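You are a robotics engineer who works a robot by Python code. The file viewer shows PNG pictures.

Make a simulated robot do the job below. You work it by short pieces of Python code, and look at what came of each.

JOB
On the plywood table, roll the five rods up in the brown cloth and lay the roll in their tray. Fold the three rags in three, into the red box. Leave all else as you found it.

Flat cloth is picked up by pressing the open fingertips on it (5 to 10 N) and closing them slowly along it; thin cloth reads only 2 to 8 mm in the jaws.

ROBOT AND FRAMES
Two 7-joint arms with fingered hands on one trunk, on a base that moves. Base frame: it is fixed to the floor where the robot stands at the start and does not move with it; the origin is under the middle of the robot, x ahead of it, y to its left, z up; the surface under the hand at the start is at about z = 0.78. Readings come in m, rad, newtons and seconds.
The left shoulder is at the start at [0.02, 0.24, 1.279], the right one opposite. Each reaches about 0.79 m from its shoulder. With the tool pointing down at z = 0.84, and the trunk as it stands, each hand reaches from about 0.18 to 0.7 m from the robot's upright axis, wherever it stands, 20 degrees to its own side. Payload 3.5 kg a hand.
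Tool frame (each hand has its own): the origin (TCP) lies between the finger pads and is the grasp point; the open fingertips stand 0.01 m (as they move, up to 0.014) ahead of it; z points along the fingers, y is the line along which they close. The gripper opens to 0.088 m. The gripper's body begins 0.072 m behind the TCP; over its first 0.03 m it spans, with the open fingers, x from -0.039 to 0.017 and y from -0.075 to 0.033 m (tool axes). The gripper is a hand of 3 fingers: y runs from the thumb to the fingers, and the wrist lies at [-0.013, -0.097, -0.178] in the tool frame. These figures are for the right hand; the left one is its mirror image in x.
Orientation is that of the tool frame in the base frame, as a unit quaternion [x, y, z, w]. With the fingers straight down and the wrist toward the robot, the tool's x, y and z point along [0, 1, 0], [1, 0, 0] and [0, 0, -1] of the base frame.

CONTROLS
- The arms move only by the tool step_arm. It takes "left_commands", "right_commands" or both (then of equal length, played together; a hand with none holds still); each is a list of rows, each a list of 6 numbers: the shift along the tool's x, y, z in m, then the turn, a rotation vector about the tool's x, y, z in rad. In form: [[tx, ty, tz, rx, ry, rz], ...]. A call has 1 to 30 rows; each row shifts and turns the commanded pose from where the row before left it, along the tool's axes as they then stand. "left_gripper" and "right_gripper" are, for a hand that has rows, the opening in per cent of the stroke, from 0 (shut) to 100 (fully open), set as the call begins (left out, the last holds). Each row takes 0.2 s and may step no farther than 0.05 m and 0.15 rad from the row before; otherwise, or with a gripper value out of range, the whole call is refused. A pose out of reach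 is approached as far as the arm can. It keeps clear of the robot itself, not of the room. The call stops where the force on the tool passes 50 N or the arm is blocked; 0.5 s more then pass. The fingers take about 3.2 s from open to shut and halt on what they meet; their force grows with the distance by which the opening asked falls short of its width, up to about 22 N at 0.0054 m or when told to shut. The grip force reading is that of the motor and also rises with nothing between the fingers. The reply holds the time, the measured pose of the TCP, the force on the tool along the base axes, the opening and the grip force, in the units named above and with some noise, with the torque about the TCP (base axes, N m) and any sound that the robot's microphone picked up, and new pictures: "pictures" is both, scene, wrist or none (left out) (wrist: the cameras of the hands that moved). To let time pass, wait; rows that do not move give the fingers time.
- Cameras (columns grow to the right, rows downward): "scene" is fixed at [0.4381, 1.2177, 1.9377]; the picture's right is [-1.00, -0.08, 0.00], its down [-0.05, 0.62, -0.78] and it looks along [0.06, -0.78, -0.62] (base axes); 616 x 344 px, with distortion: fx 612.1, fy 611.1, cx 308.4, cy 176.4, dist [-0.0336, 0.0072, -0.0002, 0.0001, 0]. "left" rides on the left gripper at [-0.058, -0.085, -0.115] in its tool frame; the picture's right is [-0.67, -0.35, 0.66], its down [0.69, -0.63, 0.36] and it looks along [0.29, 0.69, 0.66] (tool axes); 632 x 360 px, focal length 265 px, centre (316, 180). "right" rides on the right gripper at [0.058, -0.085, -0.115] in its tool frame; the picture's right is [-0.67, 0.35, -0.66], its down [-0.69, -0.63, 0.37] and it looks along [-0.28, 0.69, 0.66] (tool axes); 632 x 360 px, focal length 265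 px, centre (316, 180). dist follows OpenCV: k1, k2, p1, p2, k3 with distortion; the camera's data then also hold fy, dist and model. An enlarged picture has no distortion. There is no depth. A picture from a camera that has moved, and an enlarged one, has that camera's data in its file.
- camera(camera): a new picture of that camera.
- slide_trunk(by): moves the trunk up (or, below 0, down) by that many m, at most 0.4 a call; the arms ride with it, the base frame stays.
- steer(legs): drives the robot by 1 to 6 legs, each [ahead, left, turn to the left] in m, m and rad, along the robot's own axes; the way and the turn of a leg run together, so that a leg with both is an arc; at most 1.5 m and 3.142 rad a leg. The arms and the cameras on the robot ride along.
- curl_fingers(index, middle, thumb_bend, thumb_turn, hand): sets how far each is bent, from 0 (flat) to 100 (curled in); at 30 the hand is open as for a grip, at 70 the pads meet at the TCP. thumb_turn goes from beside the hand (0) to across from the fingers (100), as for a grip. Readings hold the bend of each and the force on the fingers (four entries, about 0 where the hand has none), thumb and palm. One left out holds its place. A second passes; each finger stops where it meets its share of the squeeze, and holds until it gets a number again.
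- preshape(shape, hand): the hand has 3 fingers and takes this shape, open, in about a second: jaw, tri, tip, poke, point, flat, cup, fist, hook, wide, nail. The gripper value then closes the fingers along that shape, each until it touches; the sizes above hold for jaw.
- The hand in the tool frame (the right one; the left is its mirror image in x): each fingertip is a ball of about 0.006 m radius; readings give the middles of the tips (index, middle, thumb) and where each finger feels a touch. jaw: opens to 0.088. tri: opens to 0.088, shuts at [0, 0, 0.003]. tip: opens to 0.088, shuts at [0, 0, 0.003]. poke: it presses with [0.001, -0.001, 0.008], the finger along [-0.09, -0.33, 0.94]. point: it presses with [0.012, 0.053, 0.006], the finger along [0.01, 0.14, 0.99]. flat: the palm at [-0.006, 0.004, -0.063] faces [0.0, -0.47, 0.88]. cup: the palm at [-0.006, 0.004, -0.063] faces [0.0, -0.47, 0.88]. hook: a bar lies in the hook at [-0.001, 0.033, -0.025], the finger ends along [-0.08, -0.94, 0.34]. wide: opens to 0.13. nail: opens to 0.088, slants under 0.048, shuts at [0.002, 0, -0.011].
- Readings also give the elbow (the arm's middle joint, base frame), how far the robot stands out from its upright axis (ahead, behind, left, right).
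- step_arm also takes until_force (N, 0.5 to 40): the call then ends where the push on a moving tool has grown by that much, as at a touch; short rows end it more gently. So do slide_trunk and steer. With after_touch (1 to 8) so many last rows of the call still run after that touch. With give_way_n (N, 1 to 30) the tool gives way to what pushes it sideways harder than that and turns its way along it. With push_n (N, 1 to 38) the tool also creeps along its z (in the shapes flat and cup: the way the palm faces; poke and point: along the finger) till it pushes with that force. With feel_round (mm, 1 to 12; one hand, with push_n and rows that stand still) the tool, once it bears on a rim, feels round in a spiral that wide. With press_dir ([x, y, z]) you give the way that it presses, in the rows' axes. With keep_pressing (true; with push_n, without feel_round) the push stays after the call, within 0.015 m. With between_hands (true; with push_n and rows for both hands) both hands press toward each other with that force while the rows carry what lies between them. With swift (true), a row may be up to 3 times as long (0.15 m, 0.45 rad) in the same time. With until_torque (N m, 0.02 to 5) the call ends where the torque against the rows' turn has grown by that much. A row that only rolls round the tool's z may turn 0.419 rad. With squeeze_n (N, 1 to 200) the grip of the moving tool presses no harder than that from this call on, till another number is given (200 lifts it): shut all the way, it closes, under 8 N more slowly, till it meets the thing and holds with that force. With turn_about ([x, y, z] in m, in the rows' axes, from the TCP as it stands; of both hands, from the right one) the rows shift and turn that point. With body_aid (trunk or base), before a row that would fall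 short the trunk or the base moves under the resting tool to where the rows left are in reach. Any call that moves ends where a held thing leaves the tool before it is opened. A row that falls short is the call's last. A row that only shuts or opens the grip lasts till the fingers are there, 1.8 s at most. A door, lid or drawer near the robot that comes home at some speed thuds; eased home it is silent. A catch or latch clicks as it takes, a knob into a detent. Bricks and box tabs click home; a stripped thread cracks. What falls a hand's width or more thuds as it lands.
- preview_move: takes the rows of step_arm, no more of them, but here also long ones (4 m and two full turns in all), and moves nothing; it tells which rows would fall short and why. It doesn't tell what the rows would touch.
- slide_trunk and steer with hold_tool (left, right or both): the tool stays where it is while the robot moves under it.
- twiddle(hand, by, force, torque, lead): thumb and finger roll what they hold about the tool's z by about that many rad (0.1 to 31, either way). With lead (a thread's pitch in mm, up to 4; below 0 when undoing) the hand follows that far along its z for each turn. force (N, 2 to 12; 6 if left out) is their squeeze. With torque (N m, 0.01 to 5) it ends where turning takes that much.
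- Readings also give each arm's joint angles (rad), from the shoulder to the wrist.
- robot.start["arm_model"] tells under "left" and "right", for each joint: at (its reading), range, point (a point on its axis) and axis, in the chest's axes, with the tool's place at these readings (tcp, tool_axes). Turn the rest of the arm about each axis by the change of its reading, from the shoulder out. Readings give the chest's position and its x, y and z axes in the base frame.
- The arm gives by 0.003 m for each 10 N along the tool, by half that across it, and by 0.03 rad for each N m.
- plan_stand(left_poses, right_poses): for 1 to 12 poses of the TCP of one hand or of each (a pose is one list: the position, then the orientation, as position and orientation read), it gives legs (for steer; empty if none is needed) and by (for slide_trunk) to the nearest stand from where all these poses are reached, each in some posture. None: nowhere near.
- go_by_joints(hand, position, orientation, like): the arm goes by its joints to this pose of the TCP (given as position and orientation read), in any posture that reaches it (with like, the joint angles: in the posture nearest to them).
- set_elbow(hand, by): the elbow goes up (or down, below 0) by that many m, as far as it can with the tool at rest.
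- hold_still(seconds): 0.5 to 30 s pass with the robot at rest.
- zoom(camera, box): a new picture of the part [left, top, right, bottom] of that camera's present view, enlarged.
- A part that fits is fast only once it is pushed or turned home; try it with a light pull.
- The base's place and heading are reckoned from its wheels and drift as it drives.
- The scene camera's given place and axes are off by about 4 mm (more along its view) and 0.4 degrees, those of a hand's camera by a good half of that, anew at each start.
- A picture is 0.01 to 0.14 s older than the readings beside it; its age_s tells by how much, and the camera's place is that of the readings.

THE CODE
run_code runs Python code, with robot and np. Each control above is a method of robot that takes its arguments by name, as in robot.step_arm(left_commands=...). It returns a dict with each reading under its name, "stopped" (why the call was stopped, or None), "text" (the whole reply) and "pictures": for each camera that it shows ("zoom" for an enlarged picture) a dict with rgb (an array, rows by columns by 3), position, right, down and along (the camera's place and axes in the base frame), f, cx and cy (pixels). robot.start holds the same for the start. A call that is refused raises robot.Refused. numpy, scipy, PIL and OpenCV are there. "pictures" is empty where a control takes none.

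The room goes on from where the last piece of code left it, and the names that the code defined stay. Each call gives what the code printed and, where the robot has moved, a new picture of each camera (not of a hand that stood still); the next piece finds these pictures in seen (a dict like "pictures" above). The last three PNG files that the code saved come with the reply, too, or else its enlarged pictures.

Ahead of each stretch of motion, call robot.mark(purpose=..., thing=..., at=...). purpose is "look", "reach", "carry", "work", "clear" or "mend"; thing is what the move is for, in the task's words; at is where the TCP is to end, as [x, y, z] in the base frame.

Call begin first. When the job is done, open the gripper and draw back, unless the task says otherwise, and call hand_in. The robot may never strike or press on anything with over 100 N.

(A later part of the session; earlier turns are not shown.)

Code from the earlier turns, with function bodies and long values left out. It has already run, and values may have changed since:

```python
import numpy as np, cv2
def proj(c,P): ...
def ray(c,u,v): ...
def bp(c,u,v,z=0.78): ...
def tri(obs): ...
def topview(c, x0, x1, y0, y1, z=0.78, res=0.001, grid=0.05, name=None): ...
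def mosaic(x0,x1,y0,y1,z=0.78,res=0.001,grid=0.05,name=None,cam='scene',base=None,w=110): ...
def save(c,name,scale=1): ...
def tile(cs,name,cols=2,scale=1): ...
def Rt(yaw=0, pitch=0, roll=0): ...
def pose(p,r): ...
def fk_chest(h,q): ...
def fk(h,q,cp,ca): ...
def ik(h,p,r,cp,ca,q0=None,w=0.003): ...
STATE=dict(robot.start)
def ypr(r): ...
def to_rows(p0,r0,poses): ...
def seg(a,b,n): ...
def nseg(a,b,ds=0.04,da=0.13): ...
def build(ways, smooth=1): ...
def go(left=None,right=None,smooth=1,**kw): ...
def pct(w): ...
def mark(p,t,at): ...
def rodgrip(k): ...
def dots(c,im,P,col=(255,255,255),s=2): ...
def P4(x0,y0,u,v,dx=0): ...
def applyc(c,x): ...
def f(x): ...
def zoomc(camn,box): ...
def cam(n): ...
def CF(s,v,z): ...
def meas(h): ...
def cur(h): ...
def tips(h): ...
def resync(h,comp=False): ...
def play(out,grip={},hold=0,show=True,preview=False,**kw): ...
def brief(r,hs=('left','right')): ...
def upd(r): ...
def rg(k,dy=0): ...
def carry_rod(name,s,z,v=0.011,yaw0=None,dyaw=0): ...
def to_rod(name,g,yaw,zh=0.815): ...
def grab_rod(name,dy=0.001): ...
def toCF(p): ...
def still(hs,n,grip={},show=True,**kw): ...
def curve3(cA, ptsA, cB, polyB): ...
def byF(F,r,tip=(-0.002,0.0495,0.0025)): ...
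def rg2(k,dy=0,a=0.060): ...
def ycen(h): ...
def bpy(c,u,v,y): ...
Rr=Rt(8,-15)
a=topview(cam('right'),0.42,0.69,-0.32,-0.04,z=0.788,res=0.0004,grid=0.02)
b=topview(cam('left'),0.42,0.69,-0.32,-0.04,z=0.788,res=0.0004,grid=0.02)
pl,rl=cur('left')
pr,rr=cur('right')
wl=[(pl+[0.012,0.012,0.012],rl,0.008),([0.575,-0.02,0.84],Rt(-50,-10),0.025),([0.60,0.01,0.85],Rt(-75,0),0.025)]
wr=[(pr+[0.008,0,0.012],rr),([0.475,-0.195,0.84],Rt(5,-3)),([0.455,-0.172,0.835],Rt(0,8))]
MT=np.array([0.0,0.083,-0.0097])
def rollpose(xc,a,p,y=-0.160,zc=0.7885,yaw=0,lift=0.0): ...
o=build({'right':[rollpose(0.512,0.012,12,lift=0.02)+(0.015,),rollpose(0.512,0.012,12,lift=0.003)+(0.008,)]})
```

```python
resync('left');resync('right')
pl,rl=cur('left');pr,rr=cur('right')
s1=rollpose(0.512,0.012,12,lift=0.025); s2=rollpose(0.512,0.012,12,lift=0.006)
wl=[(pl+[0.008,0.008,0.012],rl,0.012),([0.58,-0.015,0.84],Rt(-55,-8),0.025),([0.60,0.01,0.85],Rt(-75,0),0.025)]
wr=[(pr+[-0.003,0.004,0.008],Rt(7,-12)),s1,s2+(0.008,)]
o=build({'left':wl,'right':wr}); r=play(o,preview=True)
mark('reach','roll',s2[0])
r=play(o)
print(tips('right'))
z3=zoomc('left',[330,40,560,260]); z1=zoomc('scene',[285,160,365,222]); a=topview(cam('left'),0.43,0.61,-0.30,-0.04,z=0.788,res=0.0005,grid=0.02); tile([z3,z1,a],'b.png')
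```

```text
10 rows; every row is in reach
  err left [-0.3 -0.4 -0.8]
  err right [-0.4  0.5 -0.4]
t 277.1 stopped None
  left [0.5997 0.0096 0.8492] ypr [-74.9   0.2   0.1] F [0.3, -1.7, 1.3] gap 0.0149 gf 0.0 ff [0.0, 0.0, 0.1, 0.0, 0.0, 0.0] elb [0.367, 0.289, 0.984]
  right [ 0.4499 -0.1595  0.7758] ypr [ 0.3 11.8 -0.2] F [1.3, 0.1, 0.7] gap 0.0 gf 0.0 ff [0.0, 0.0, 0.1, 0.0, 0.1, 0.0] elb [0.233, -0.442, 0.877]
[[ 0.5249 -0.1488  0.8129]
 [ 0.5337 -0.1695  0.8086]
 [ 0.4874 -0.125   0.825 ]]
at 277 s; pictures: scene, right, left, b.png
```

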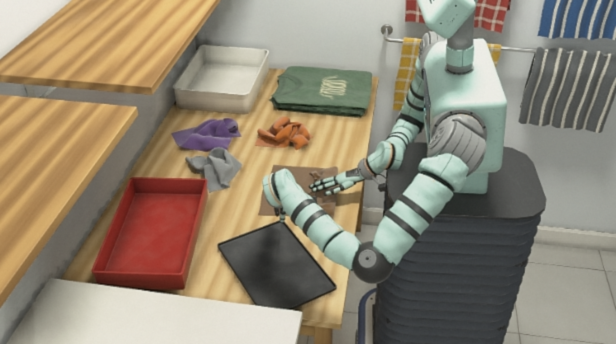

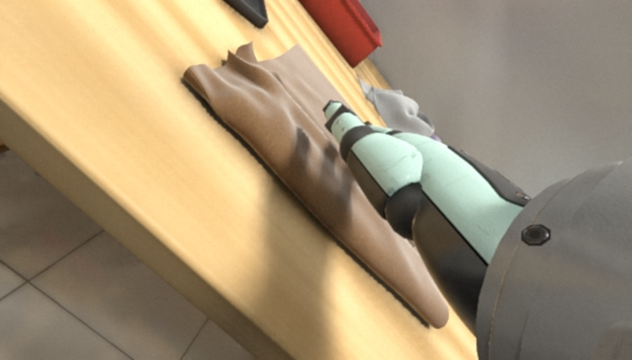

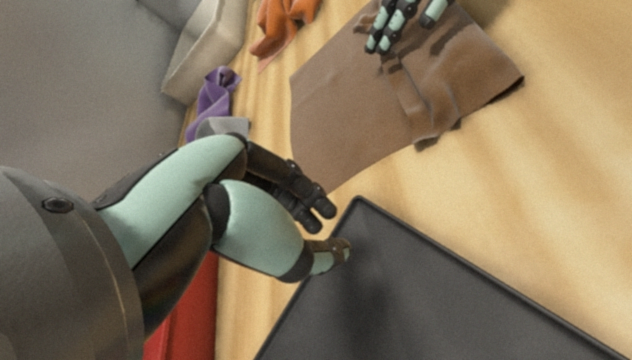

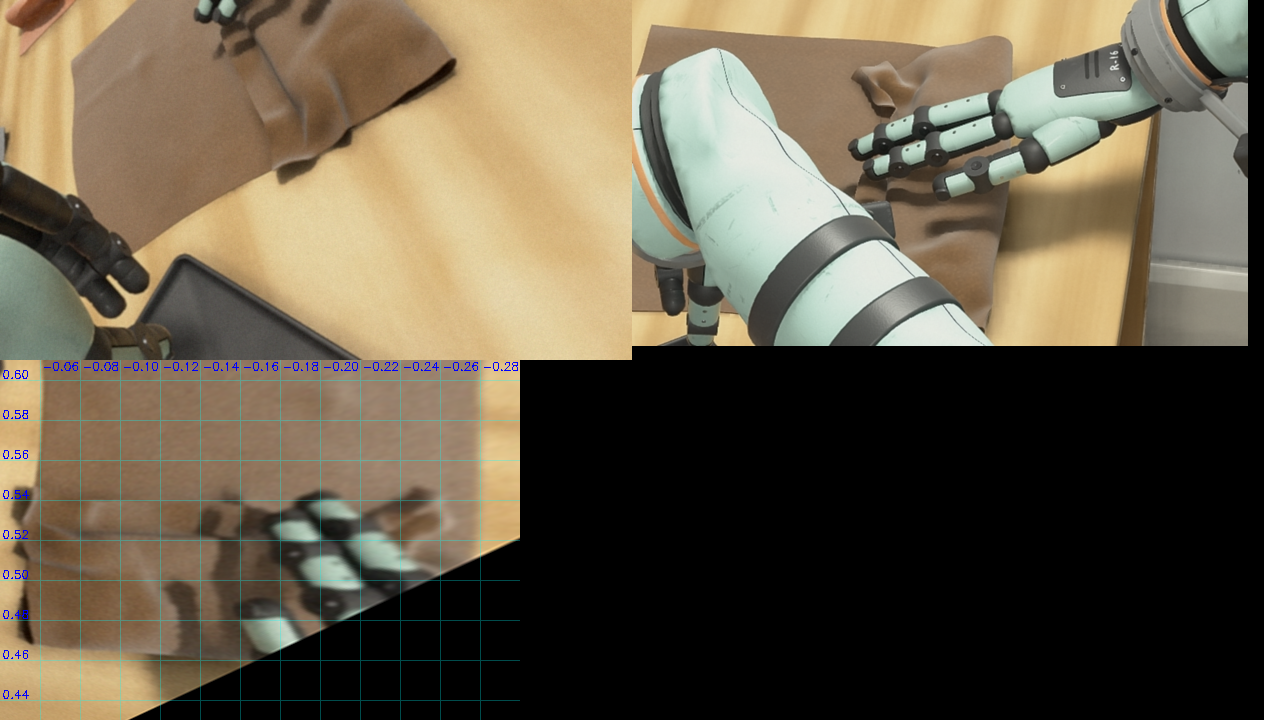

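```python
s2=rollpose(0.512,0.012,12,lift=0.001)
mark('work','roll',rollpose(0.532,0.032,17)[0])
r=go(right=[s2+(0.003,)],smooth=0)
r=still('right',4,push_n=4)
p0=cur('right')[0]; dz=p0-rollpose(0.512,0.012,12)[0]; print('offset',dz)
path=[rollpose(0.512+d,0.012+d,12+5*d/0.02) for d in np.linspace(0.002,0.02,10)]
r=play({'right':[(p+dz,q) for p,q in path]},push_n=4)
print(tips('right'),STATE.get('right_touch'))
z3=zoomc('left',[340,0,560,190]); z1=zoomc('scene',[285,160,365,222]); a=topview(cam('left'),0.43,0.61,-0.30,-0.04,z=0.788,res=0.0005,grid=0.02); tile([z3,z1,a],'b.png')
```

```text
err right [ 0.3 -0.3  0.1]
t 278.4 stopped None
  right [ 0.4506 -0.1603  0.7713] ypr [ 0.3 11.8 -0.2] F [0.4, -1.0, 0.6] gap 0.0 gf 0.1 ff [0.1, 0.0, 0.0, 0.0, 0.1, 0.0] elb [0.234, -0.444, 0.877]
t 279.4 stopped None
  right [ 0.4493 -0.161   0.7681] ypr [ 0.3 11.8 -0.2] F [-0.01, 0.18, 0.87] gap 0.0 gf 0.0 ff [0.1, 0.0, 0.0, 0.0, 0.0, 0.0] elb [0.233, -0.445, 0.878]
offset [-0.001  -0.001  -0.0024]
  err right [-1.8  1.2 -6.6]
t 281.9 stopped None
  right [ 0.488  -0.1598  0.7488] ypr [-0.4 17.4  0.2] F [0.4, 1.2, 5.3] gap 0.0 gf 0.1 ff [0.0, 0.0, 0.0, 0.1, 0.0, 0.1] elb [0.256, -0.447, 0.883]
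[[ 0.5592 -0.15    0.793 ]
 [ 0.5681 -0.1708  0.7895]
 [ 0.5209 -0.1265  0.8025]] [[0.0043, 0.0068, 0.0034], [-0.0094, 0.0072, 0.0041], [0.001, -0.009, 0.0014]]
at 282 s; pictures: scene, right, b.png
```

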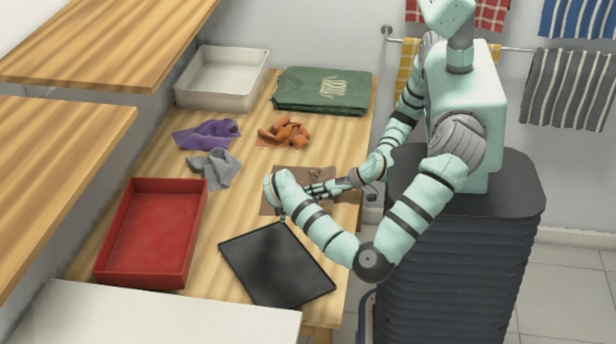

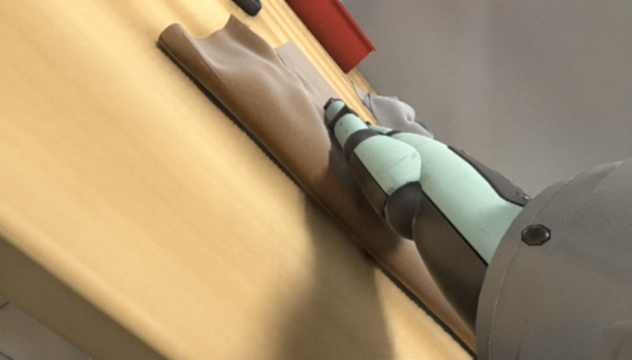

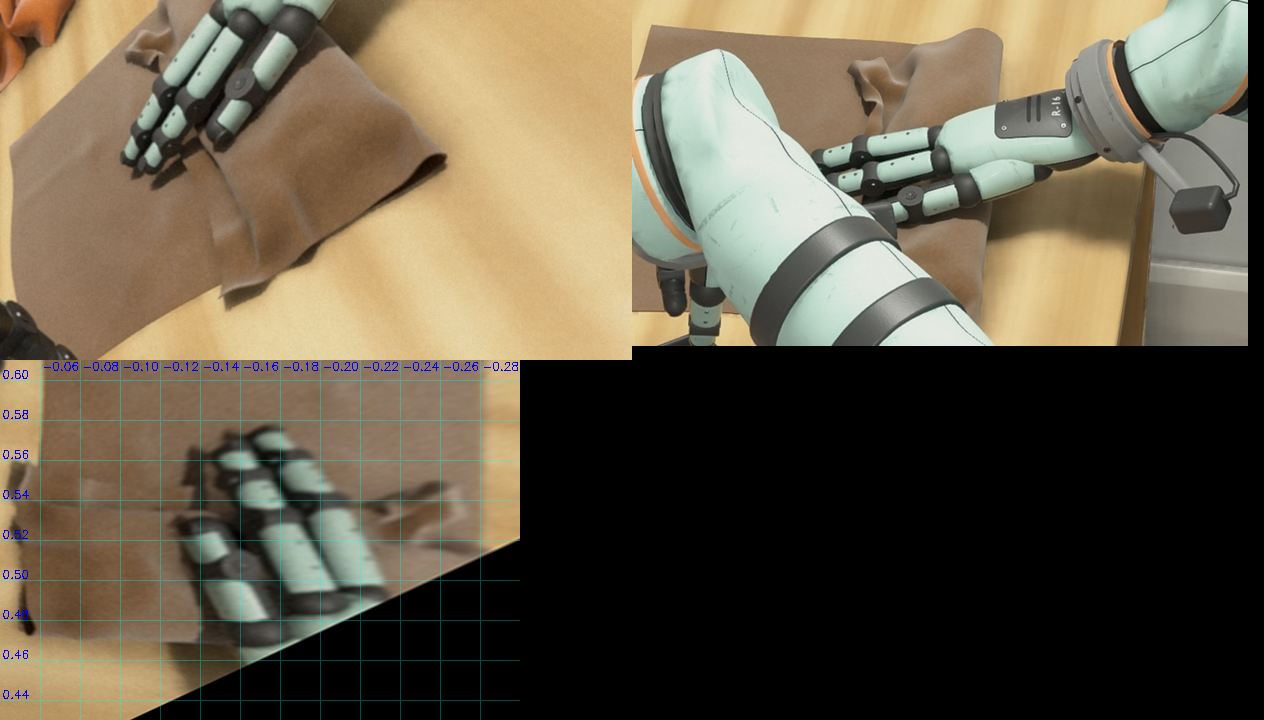

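```python
z3=zoomc('left',[360,35,460,170]); z4=zoomc('left',[345,0,425,70]); z1=zoomc('scene',[300,160,340,190]); tile([z3,z4,z1],'b.png')
a=topview(zoomc('left',[340,0,480,175]),0.49,0.60,-0.27,-0.04,z=0.783,res=0.0002,grid=0.01,name='a.png')
```

```text
at 286 s; pictures: b.png, a.png
```

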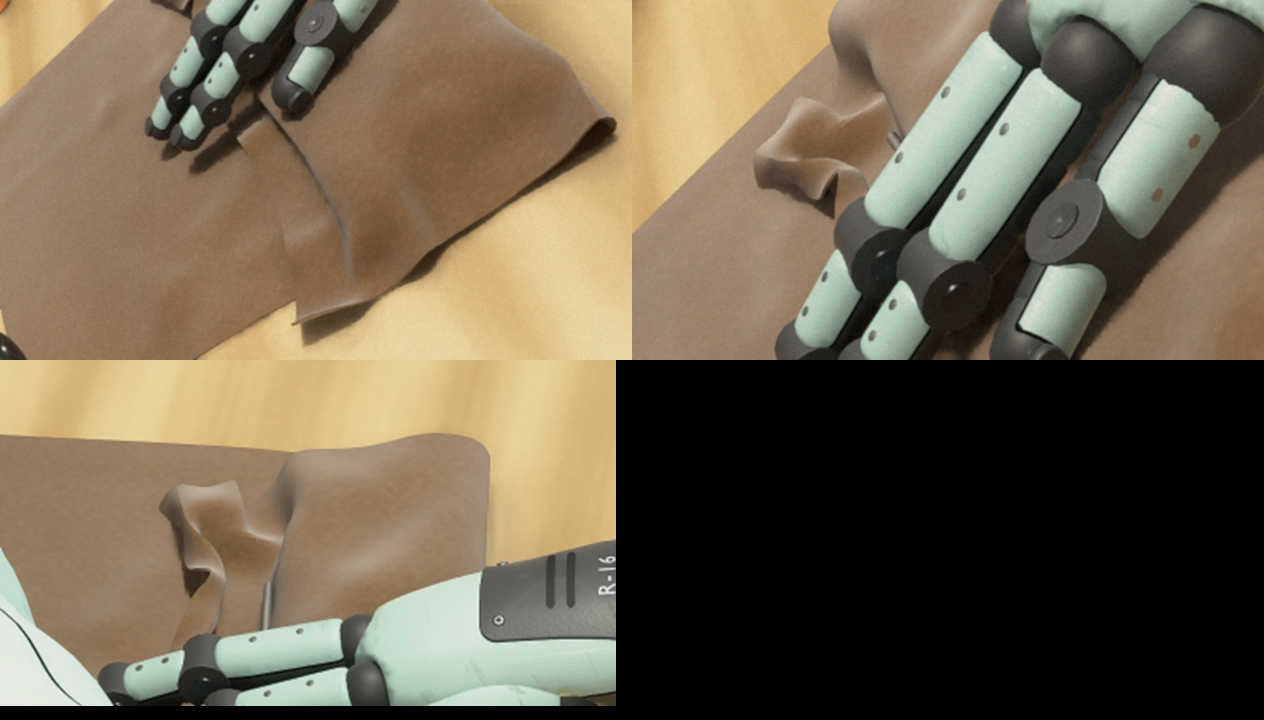

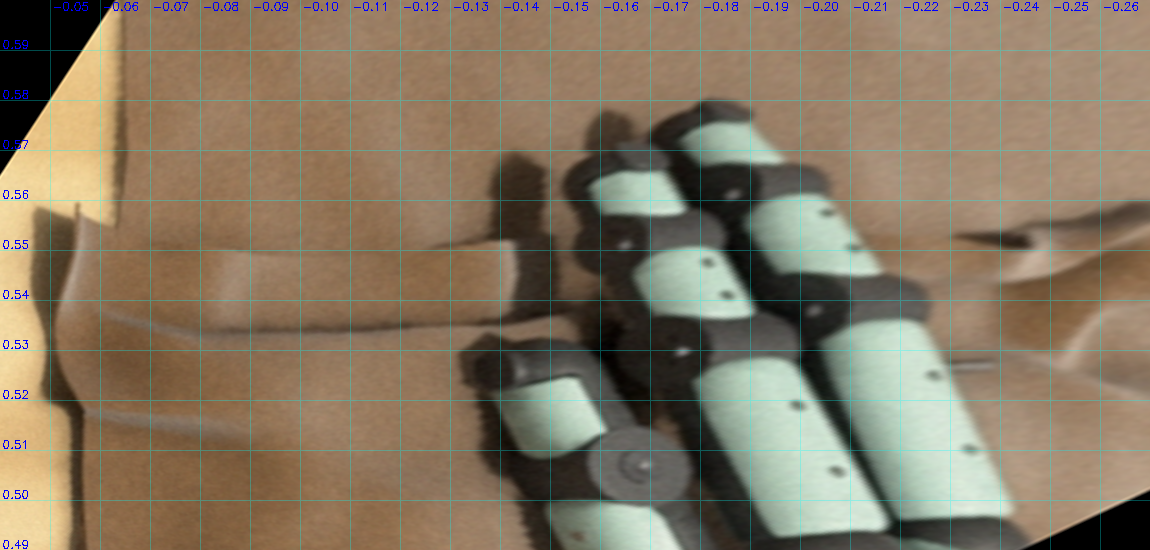

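```python
r=upd(robot.preshape(shape='poke',hand='left')); print(STATE['left_fingertips'])
resync('left')
PK=np.array([-0.001,-0.001,0.008]); Rl=Rt(-85,28)
pin=np.array([0.547,-0.0695,0.782])
wl=[(byF(pin+[0.01,0.02,0.04],Rt(-80,15),PK),Rt(-80,15),0.025),(byF(pin+[0,0,0.016],Rl,PK),Rl,0.012),(byF(pin+[0,0,0.002],Rl,PK),Rl,0.006)]
o=build({'left':wl}); r=play(o,preview=True)
if 'every row' in r['text']:
    mark('work','brown cloth',wl[-1][0]); r=play(o)
    r=still('left',5,push_n=4,keep_pressing=True); print(tips('left'))
```

```text
[[-0.0016, 0.0051, 0.004], [0.0078, -0.0025, -0.0341], [-0.0084, 0.0026, -0.0325]]
9 rows; every row is in reach
  err left [0.1 0.2 0.5]
t 293.3 stopped None
  left [ 0.5478 -0.0664  0.792 ] ypr [-84.9  27.8   0. ] F [1.1, 0.9, 1.1] gap 0.0 gf 0.1 ff [0.0, 0.0, 0.1, 0.1, 0.0, 0.0] elb [0.294, 0.244, 0.909]
t 294.9 stopped None
  left [ 0.5484 -0.0666  0.7877] ypr [-84.9  27.8   0. ] F [0.55, -0.07, 1.57] gap 0.0 gf 0.0 ff [0.0, 0.1, 0.0, 0.0, 0.0, 0.0] elb [0.294, 0.242, 0.908]
[[ 0.546  -0.0696  0.7853]
 [ 0.5542 -0.0444  0.821 ]
 [ 0.5413 -0.0491  0.8167]]
at 295 s; pictures: scene, left
```

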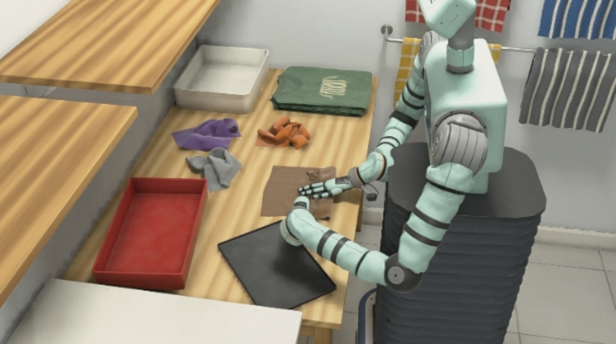

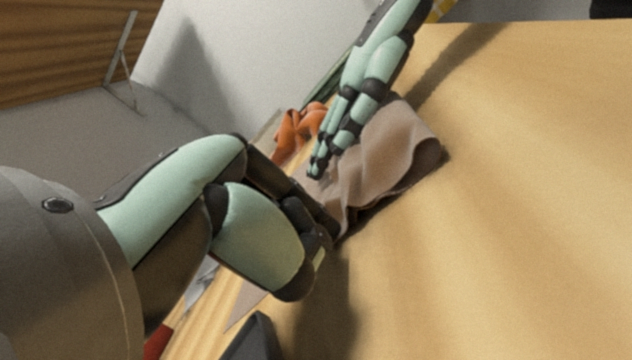

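```python
def stroke(h,xc,d,p1,n,zc=0.797,head=0.0,extra_dz=0.0):
    p,rr=cur(h); y0,p0,_=ypr(rr); out=[]; p=np.array(p); C=np.array([xc,p[1],zc]); H=np.array([np.cos(np.radians(head)),np.sin(np.radians(head)),0])
    for i in range(n):
        pa,pb=p0+(p1-p0)*i/n,p0+(p1-p0)*(i+1)/n; al=np.radians(max(0,34-(pa+pb)/2))
        dR=Rt(y0,pb)*Rt(y0,pa).inv(); p=C+dR.apply(p-C)
        p=p+(d/n)*(H*(1+np.cos(al))+np.array([0,0,-np.sin(al)]))+[0,0,extra_dz/n]; C=C+H*d/n
        out.append((p.copy(),Rt(y0,pb)))
    return out
resync('right',True)
o={'right':stroke('right',0.526,0.016,23,10)}
print(o['right'][-1][0]); r=play(o,preview=True)
mark('work','roll',o['right'][-1][0])
r=play(o,push_n=4)
print(tips('right'),STATE['left_contact_force'])
z3=zoomc('left',[290,90,470,260]); z1=zoomc('scene',[285,160,365,222]); tile([z3,z1],'b.png',cols=1,scale=1.5)
```

```text
[ 0.5246 -0.1611  0.7414]
10 rows; every row is in reach
  err right [-0.2 -0.   5.6]
t 300.4 stopped None
  right [ 0.5244 -0.1611  0.747 ] ypr [-0.3 22.7  0.1] F [-0.8, 0.1, 5.9] gap 0.0 gf 0.1 ff [0.1, 0.1, 0.1, 0.0, 0.1, 0.1] elb [0.276, -0.446, 0.888]
[[ 0.5912 -0.1511  0.7975]
 [ 0.6005 -0.1719  0.7949]
 [ 0.5555 -0.1331  0.8025]] [0.8, -1.0, 5.2]
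at 301 s; pictures: scene, right, b.png
```

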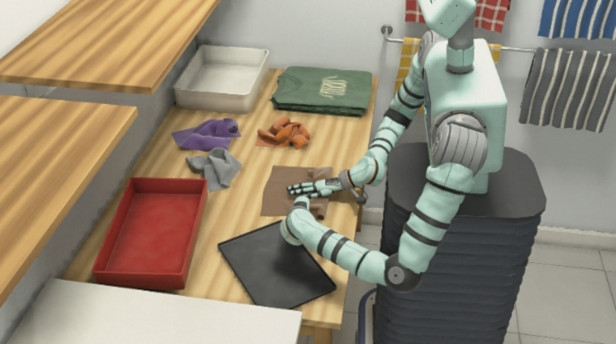

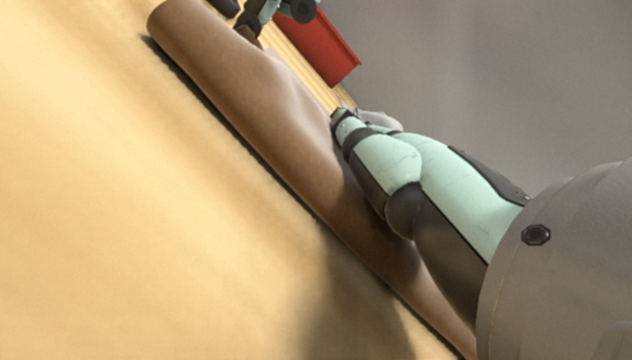

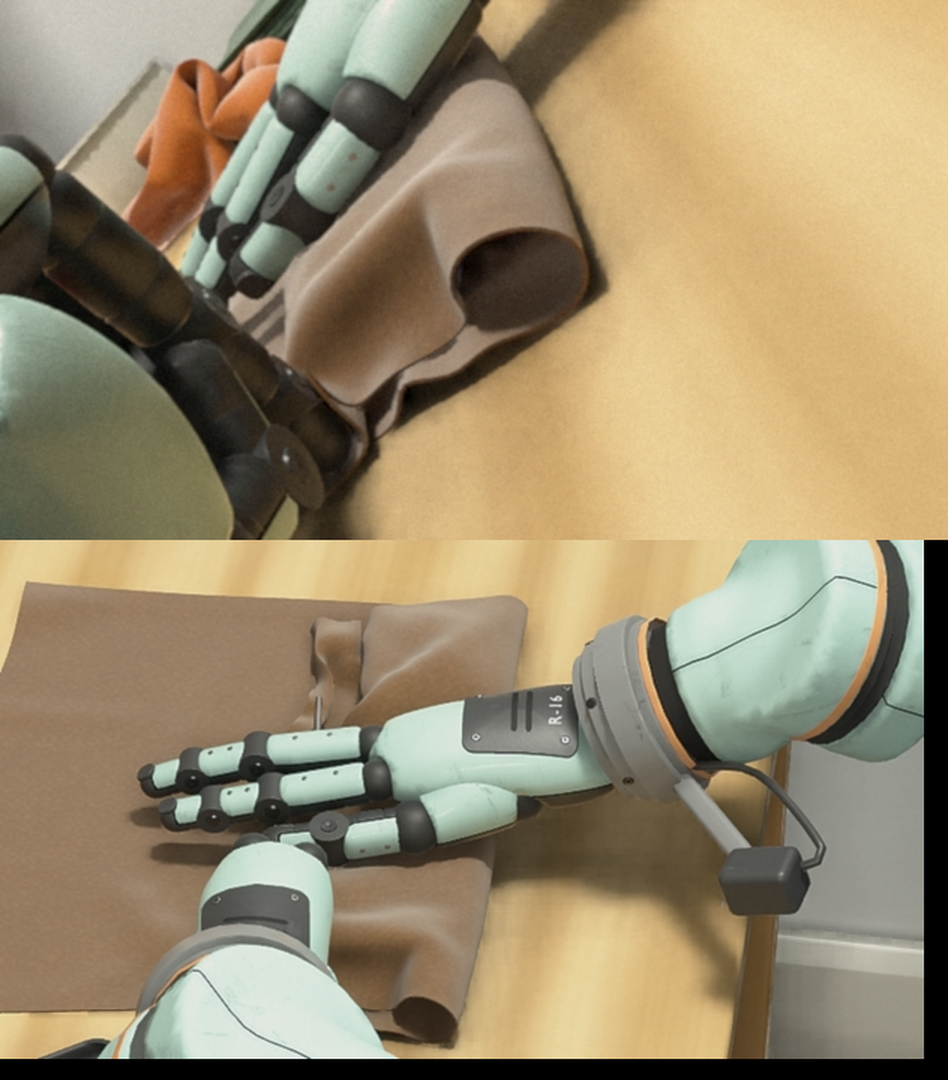

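```python
import inspect
s=cam('scene'); l=cam('left'); r_=cam('right')
save(s,'s.png',2); save(l,'l.png',2); save(r_,'r.png',2)
```

```text
at 304 s; pictures: s.png, l.png, r.png
```

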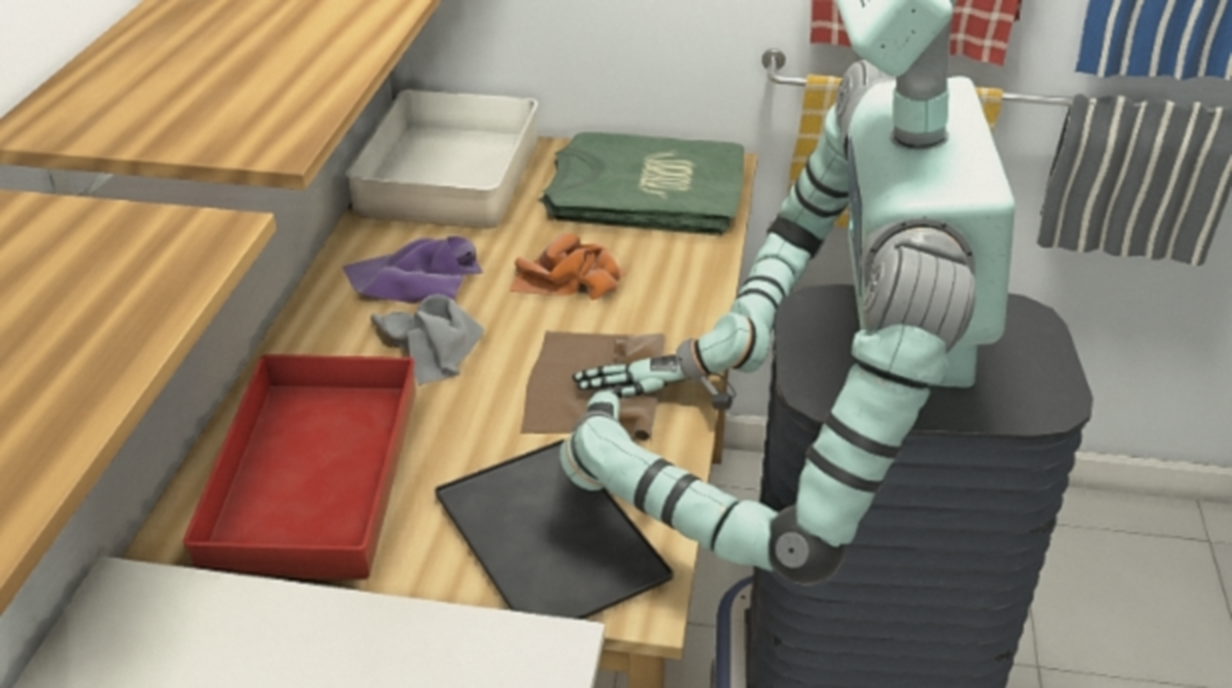

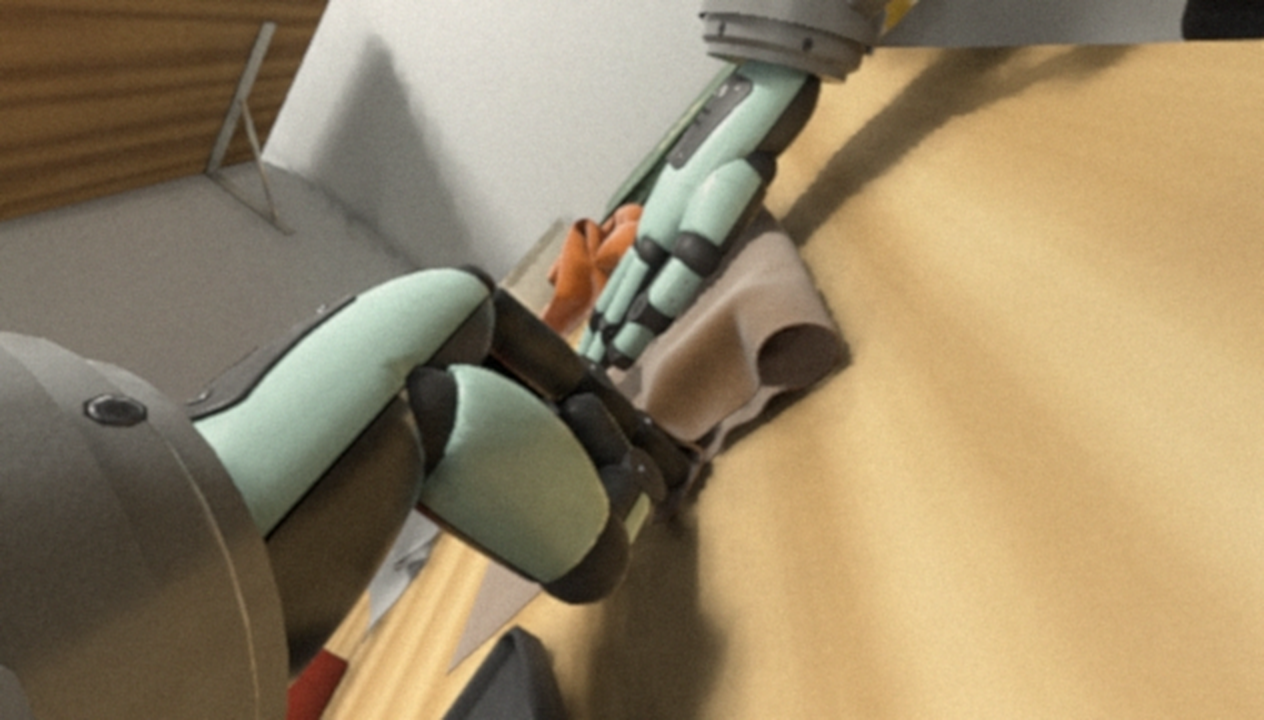

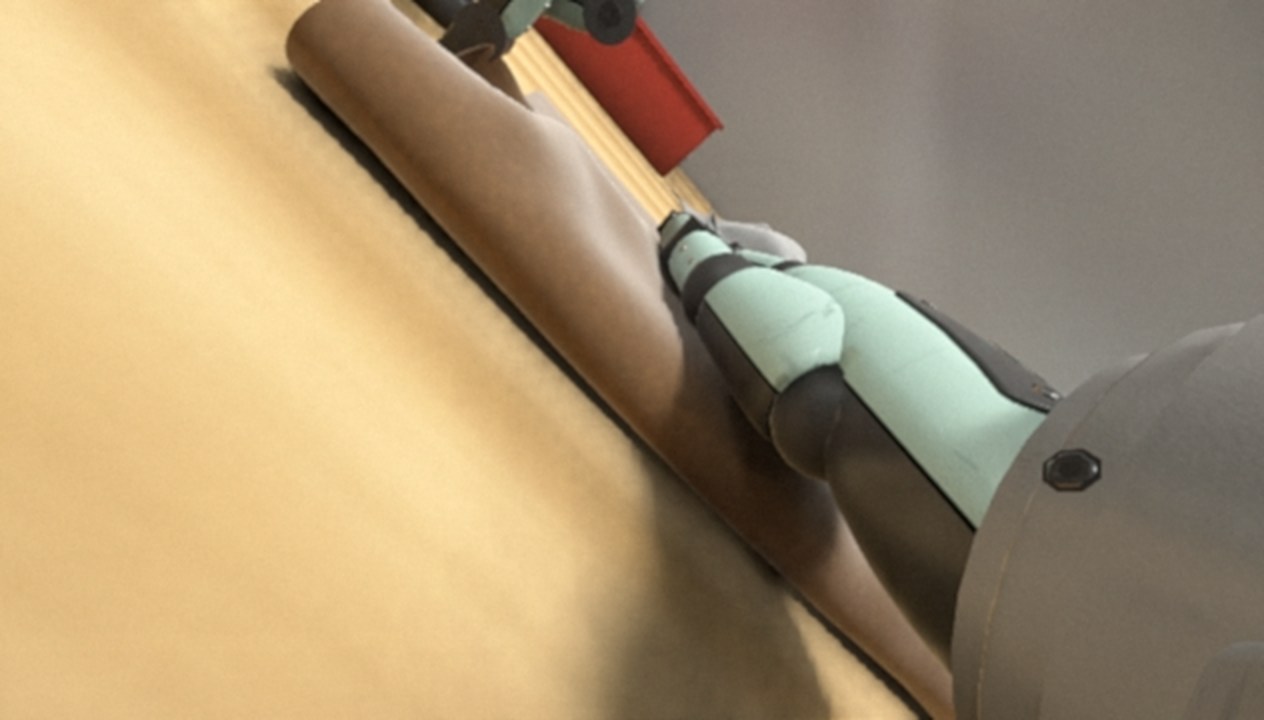

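```python
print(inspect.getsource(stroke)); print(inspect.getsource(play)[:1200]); print(MT); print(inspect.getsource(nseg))
brief(STATE)
z=zoomc('scene',[255,155,355,235]); save(z,'z.png',2)
mosaic(0.42,0.70,-0.33,-0.02,z=0.785,res=0.0004,grid=0.02,name='m.png')
z2=zoomc('left',[280,80,450,270]); save(z2,'z2.png',2)
```

```text
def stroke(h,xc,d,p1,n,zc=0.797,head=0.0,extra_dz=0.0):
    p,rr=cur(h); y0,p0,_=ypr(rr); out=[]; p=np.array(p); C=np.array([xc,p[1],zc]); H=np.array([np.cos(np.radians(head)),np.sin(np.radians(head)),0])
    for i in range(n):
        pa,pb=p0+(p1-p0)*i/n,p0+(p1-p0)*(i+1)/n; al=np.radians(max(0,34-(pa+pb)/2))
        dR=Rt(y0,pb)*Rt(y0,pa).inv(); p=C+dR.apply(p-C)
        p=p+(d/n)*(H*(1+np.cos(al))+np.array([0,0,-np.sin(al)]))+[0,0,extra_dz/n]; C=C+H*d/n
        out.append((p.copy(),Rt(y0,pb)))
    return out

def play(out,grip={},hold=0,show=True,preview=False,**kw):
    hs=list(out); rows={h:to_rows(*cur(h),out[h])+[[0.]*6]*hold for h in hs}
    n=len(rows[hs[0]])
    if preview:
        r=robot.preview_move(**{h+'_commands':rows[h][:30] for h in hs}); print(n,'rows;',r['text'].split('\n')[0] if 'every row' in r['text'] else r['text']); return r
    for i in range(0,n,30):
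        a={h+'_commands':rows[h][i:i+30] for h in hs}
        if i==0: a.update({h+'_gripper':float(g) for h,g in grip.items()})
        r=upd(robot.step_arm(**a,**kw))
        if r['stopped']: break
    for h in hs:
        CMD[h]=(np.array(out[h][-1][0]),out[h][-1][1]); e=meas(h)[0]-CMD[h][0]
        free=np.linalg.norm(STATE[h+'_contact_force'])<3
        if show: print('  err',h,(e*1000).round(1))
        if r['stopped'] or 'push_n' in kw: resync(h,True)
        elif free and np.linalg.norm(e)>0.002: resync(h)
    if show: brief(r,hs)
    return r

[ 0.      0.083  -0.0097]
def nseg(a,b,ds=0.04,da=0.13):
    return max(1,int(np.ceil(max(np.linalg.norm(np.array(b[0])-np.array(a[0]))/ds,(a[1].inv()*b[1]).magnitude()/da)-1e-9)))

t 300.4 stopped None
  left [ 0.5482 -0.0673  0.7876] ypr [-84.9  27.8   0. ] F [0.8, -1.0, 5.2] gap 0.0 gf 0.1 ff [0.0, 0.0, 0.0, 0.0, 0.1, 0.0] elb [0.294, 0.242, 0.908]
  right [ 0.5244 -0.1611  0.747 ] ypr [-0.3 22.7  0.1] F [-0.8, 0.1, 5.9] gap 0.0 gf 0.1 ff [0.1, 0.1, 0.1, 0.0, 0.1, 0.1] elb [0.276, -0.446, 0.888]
at 309 s; pictures: z.png, m.png, z2.png
```

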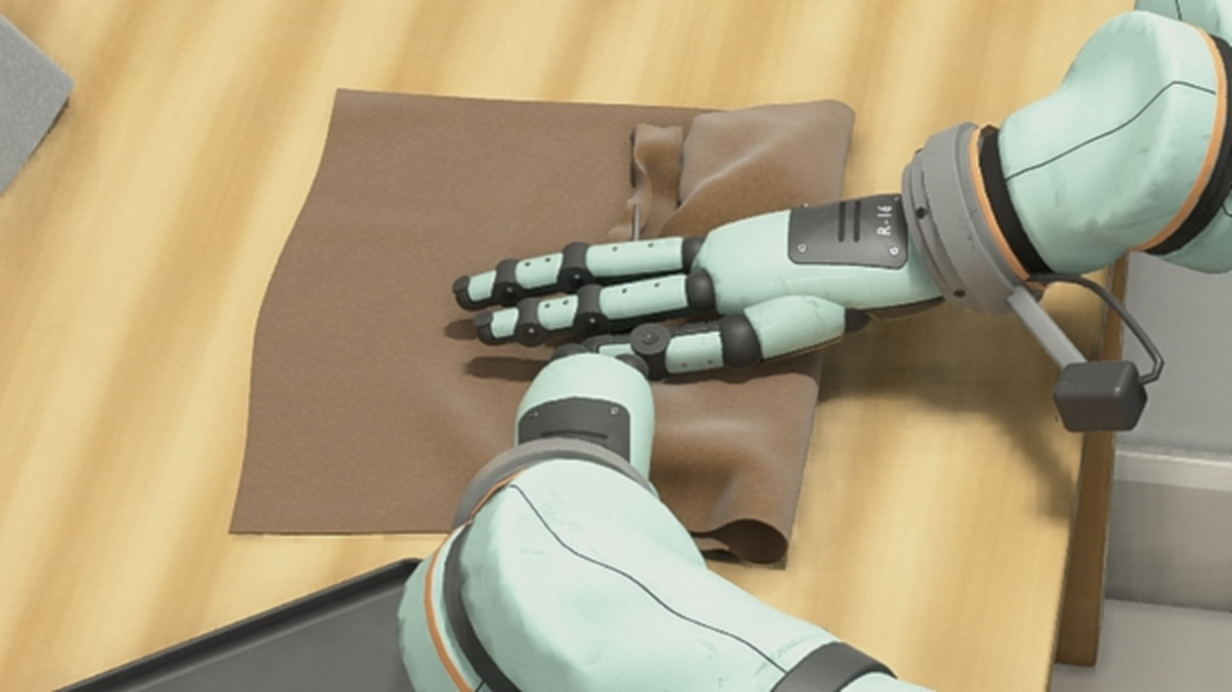

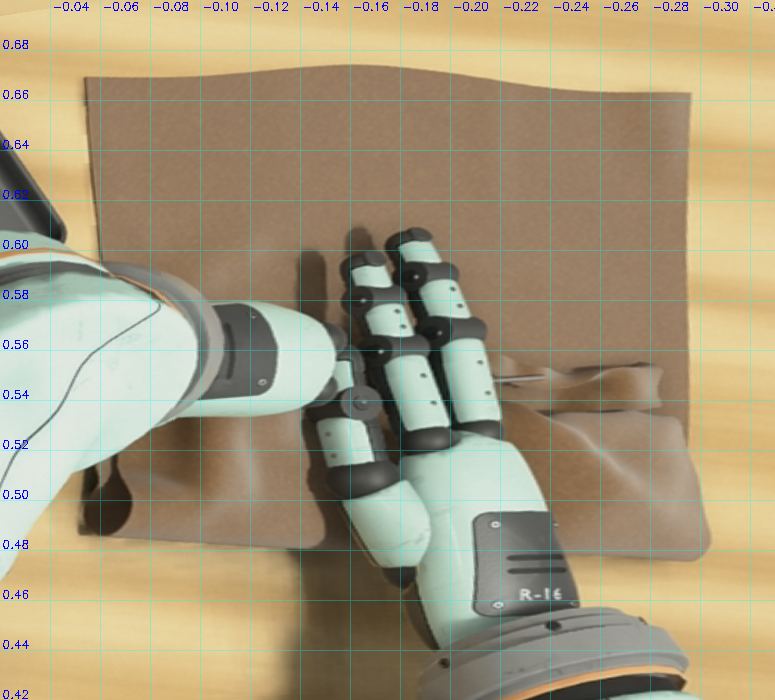

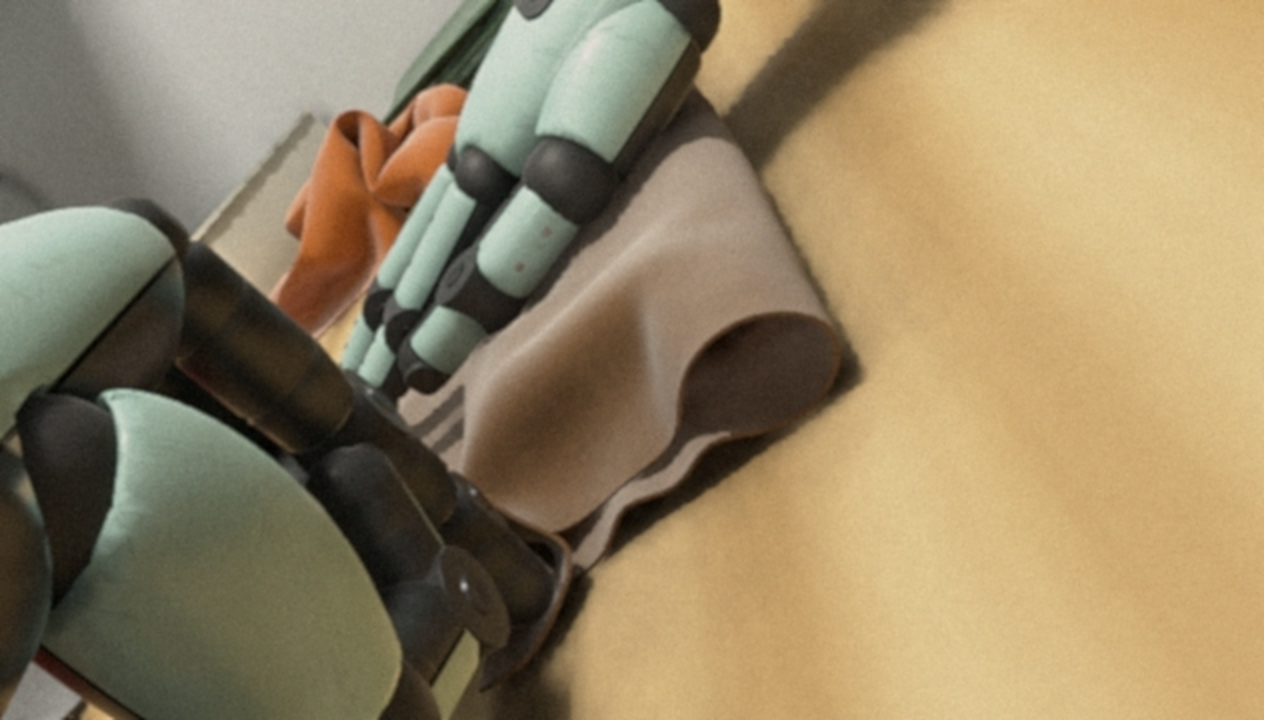

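```python
p,r=cur('left')
tgt=np.array([0.575,-0.035,0.845])
mark('clear','brown cloth',tgt)
res=go(left=[(p+[0,0.004,0.015],r,0.015),(tgt,Rt(-85,28,0),0.03)])
z=zoomc('scene',[255,155,355,235]); save(z,'z.png',2)
l=cam('left'); save(l,'l.png',2)
mosaic(0.42,0.70,-0.33,-0.02,z=0.785,res=0.0004,grid=0.02,name='m.png')
```

```text
err left [-0.3  0.6  0. ]
t 309.8 stopped None
  left [ 0.5747 -0.0344  0.845 ] ypr [-84.9  27.8   0. ] F [0.1, -1.3, -1.7] gap 0.0 gf 0.1 ff [0.0, 0.0, 0.0, 0.0, 0.0, 0.0] elb [0.319, 0.271, 0.936]
at 312 s; pictures: scene, left, z.png, l.png, m.png
```

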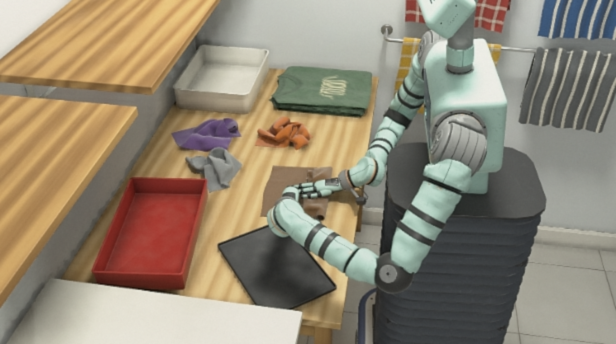

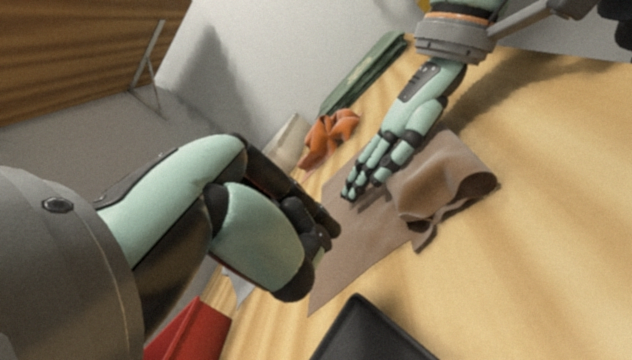

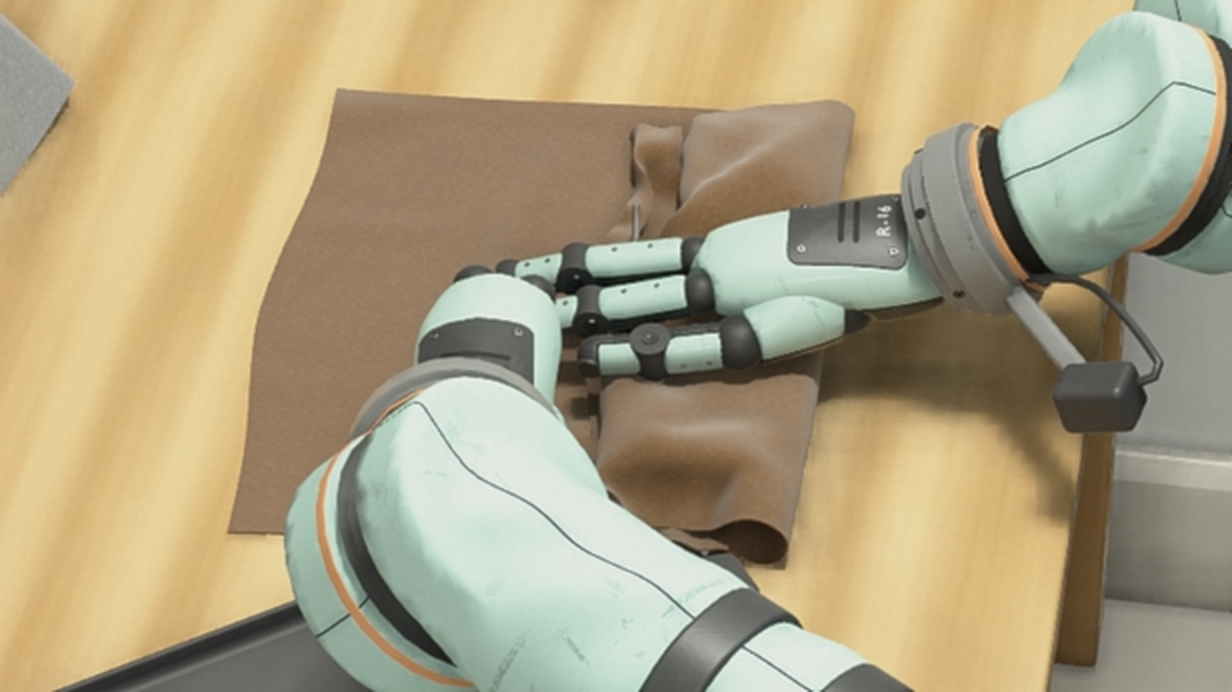

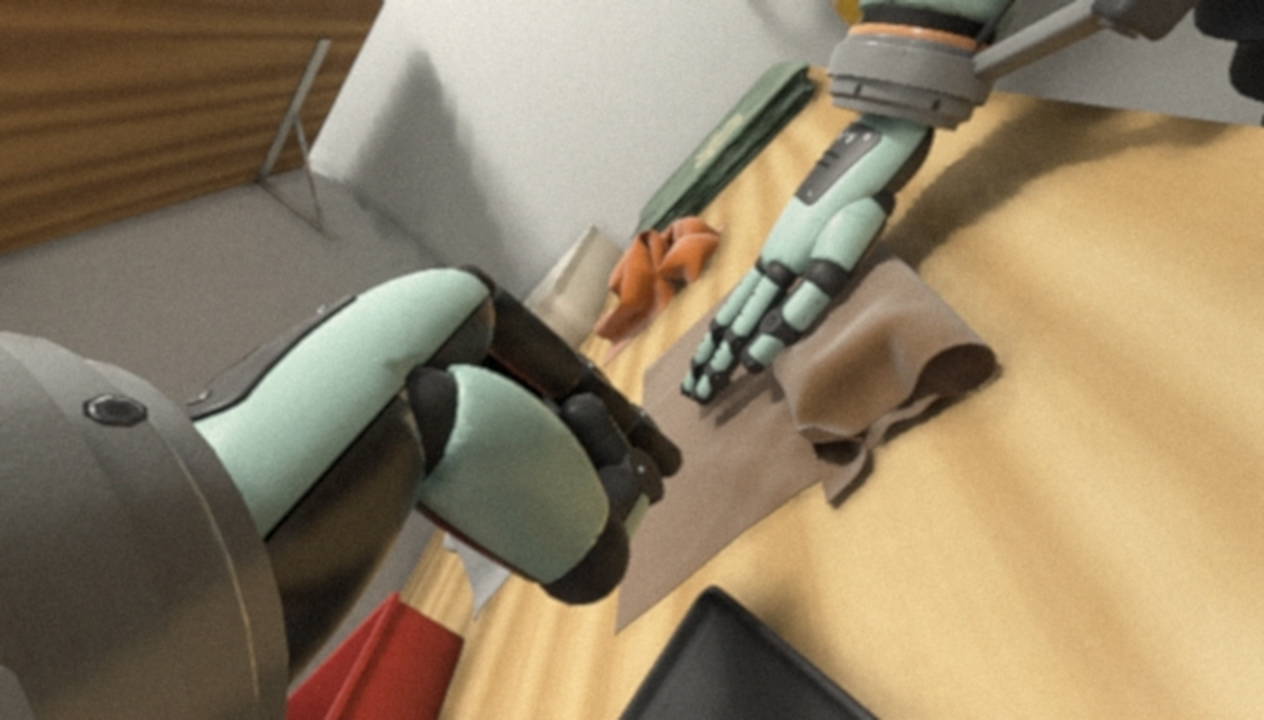

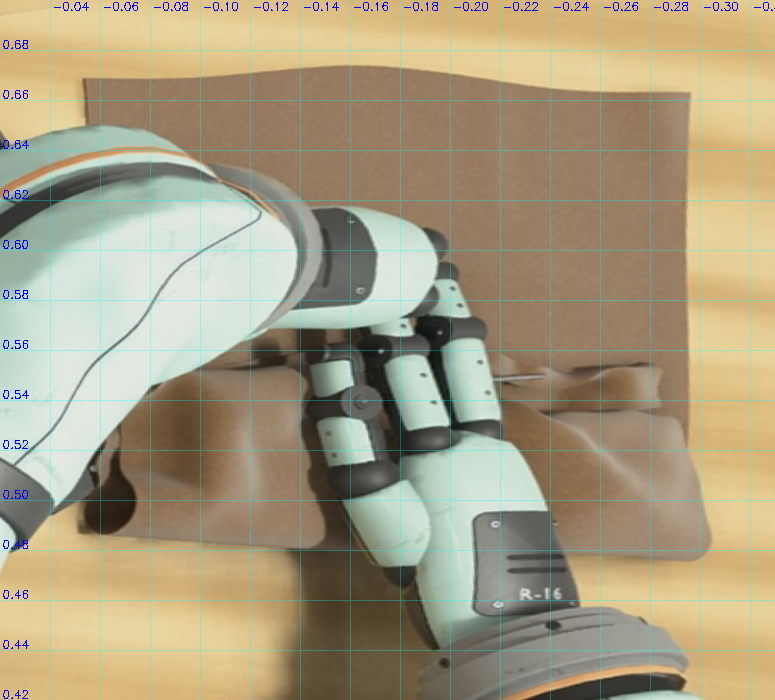

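```python
z2=zoomc('left',[330,110,510,260]); save(z2,'z2.png',2)
z3=zoomc('left',[355,160,455,255]); save(z3,'z3.png',2)
z4=zoomc('scene',[285,180,330,225]); save(z4,'z4.png',2)
```

```text
at 317 s; pictures: z2.png, z3.png, z4.png
```

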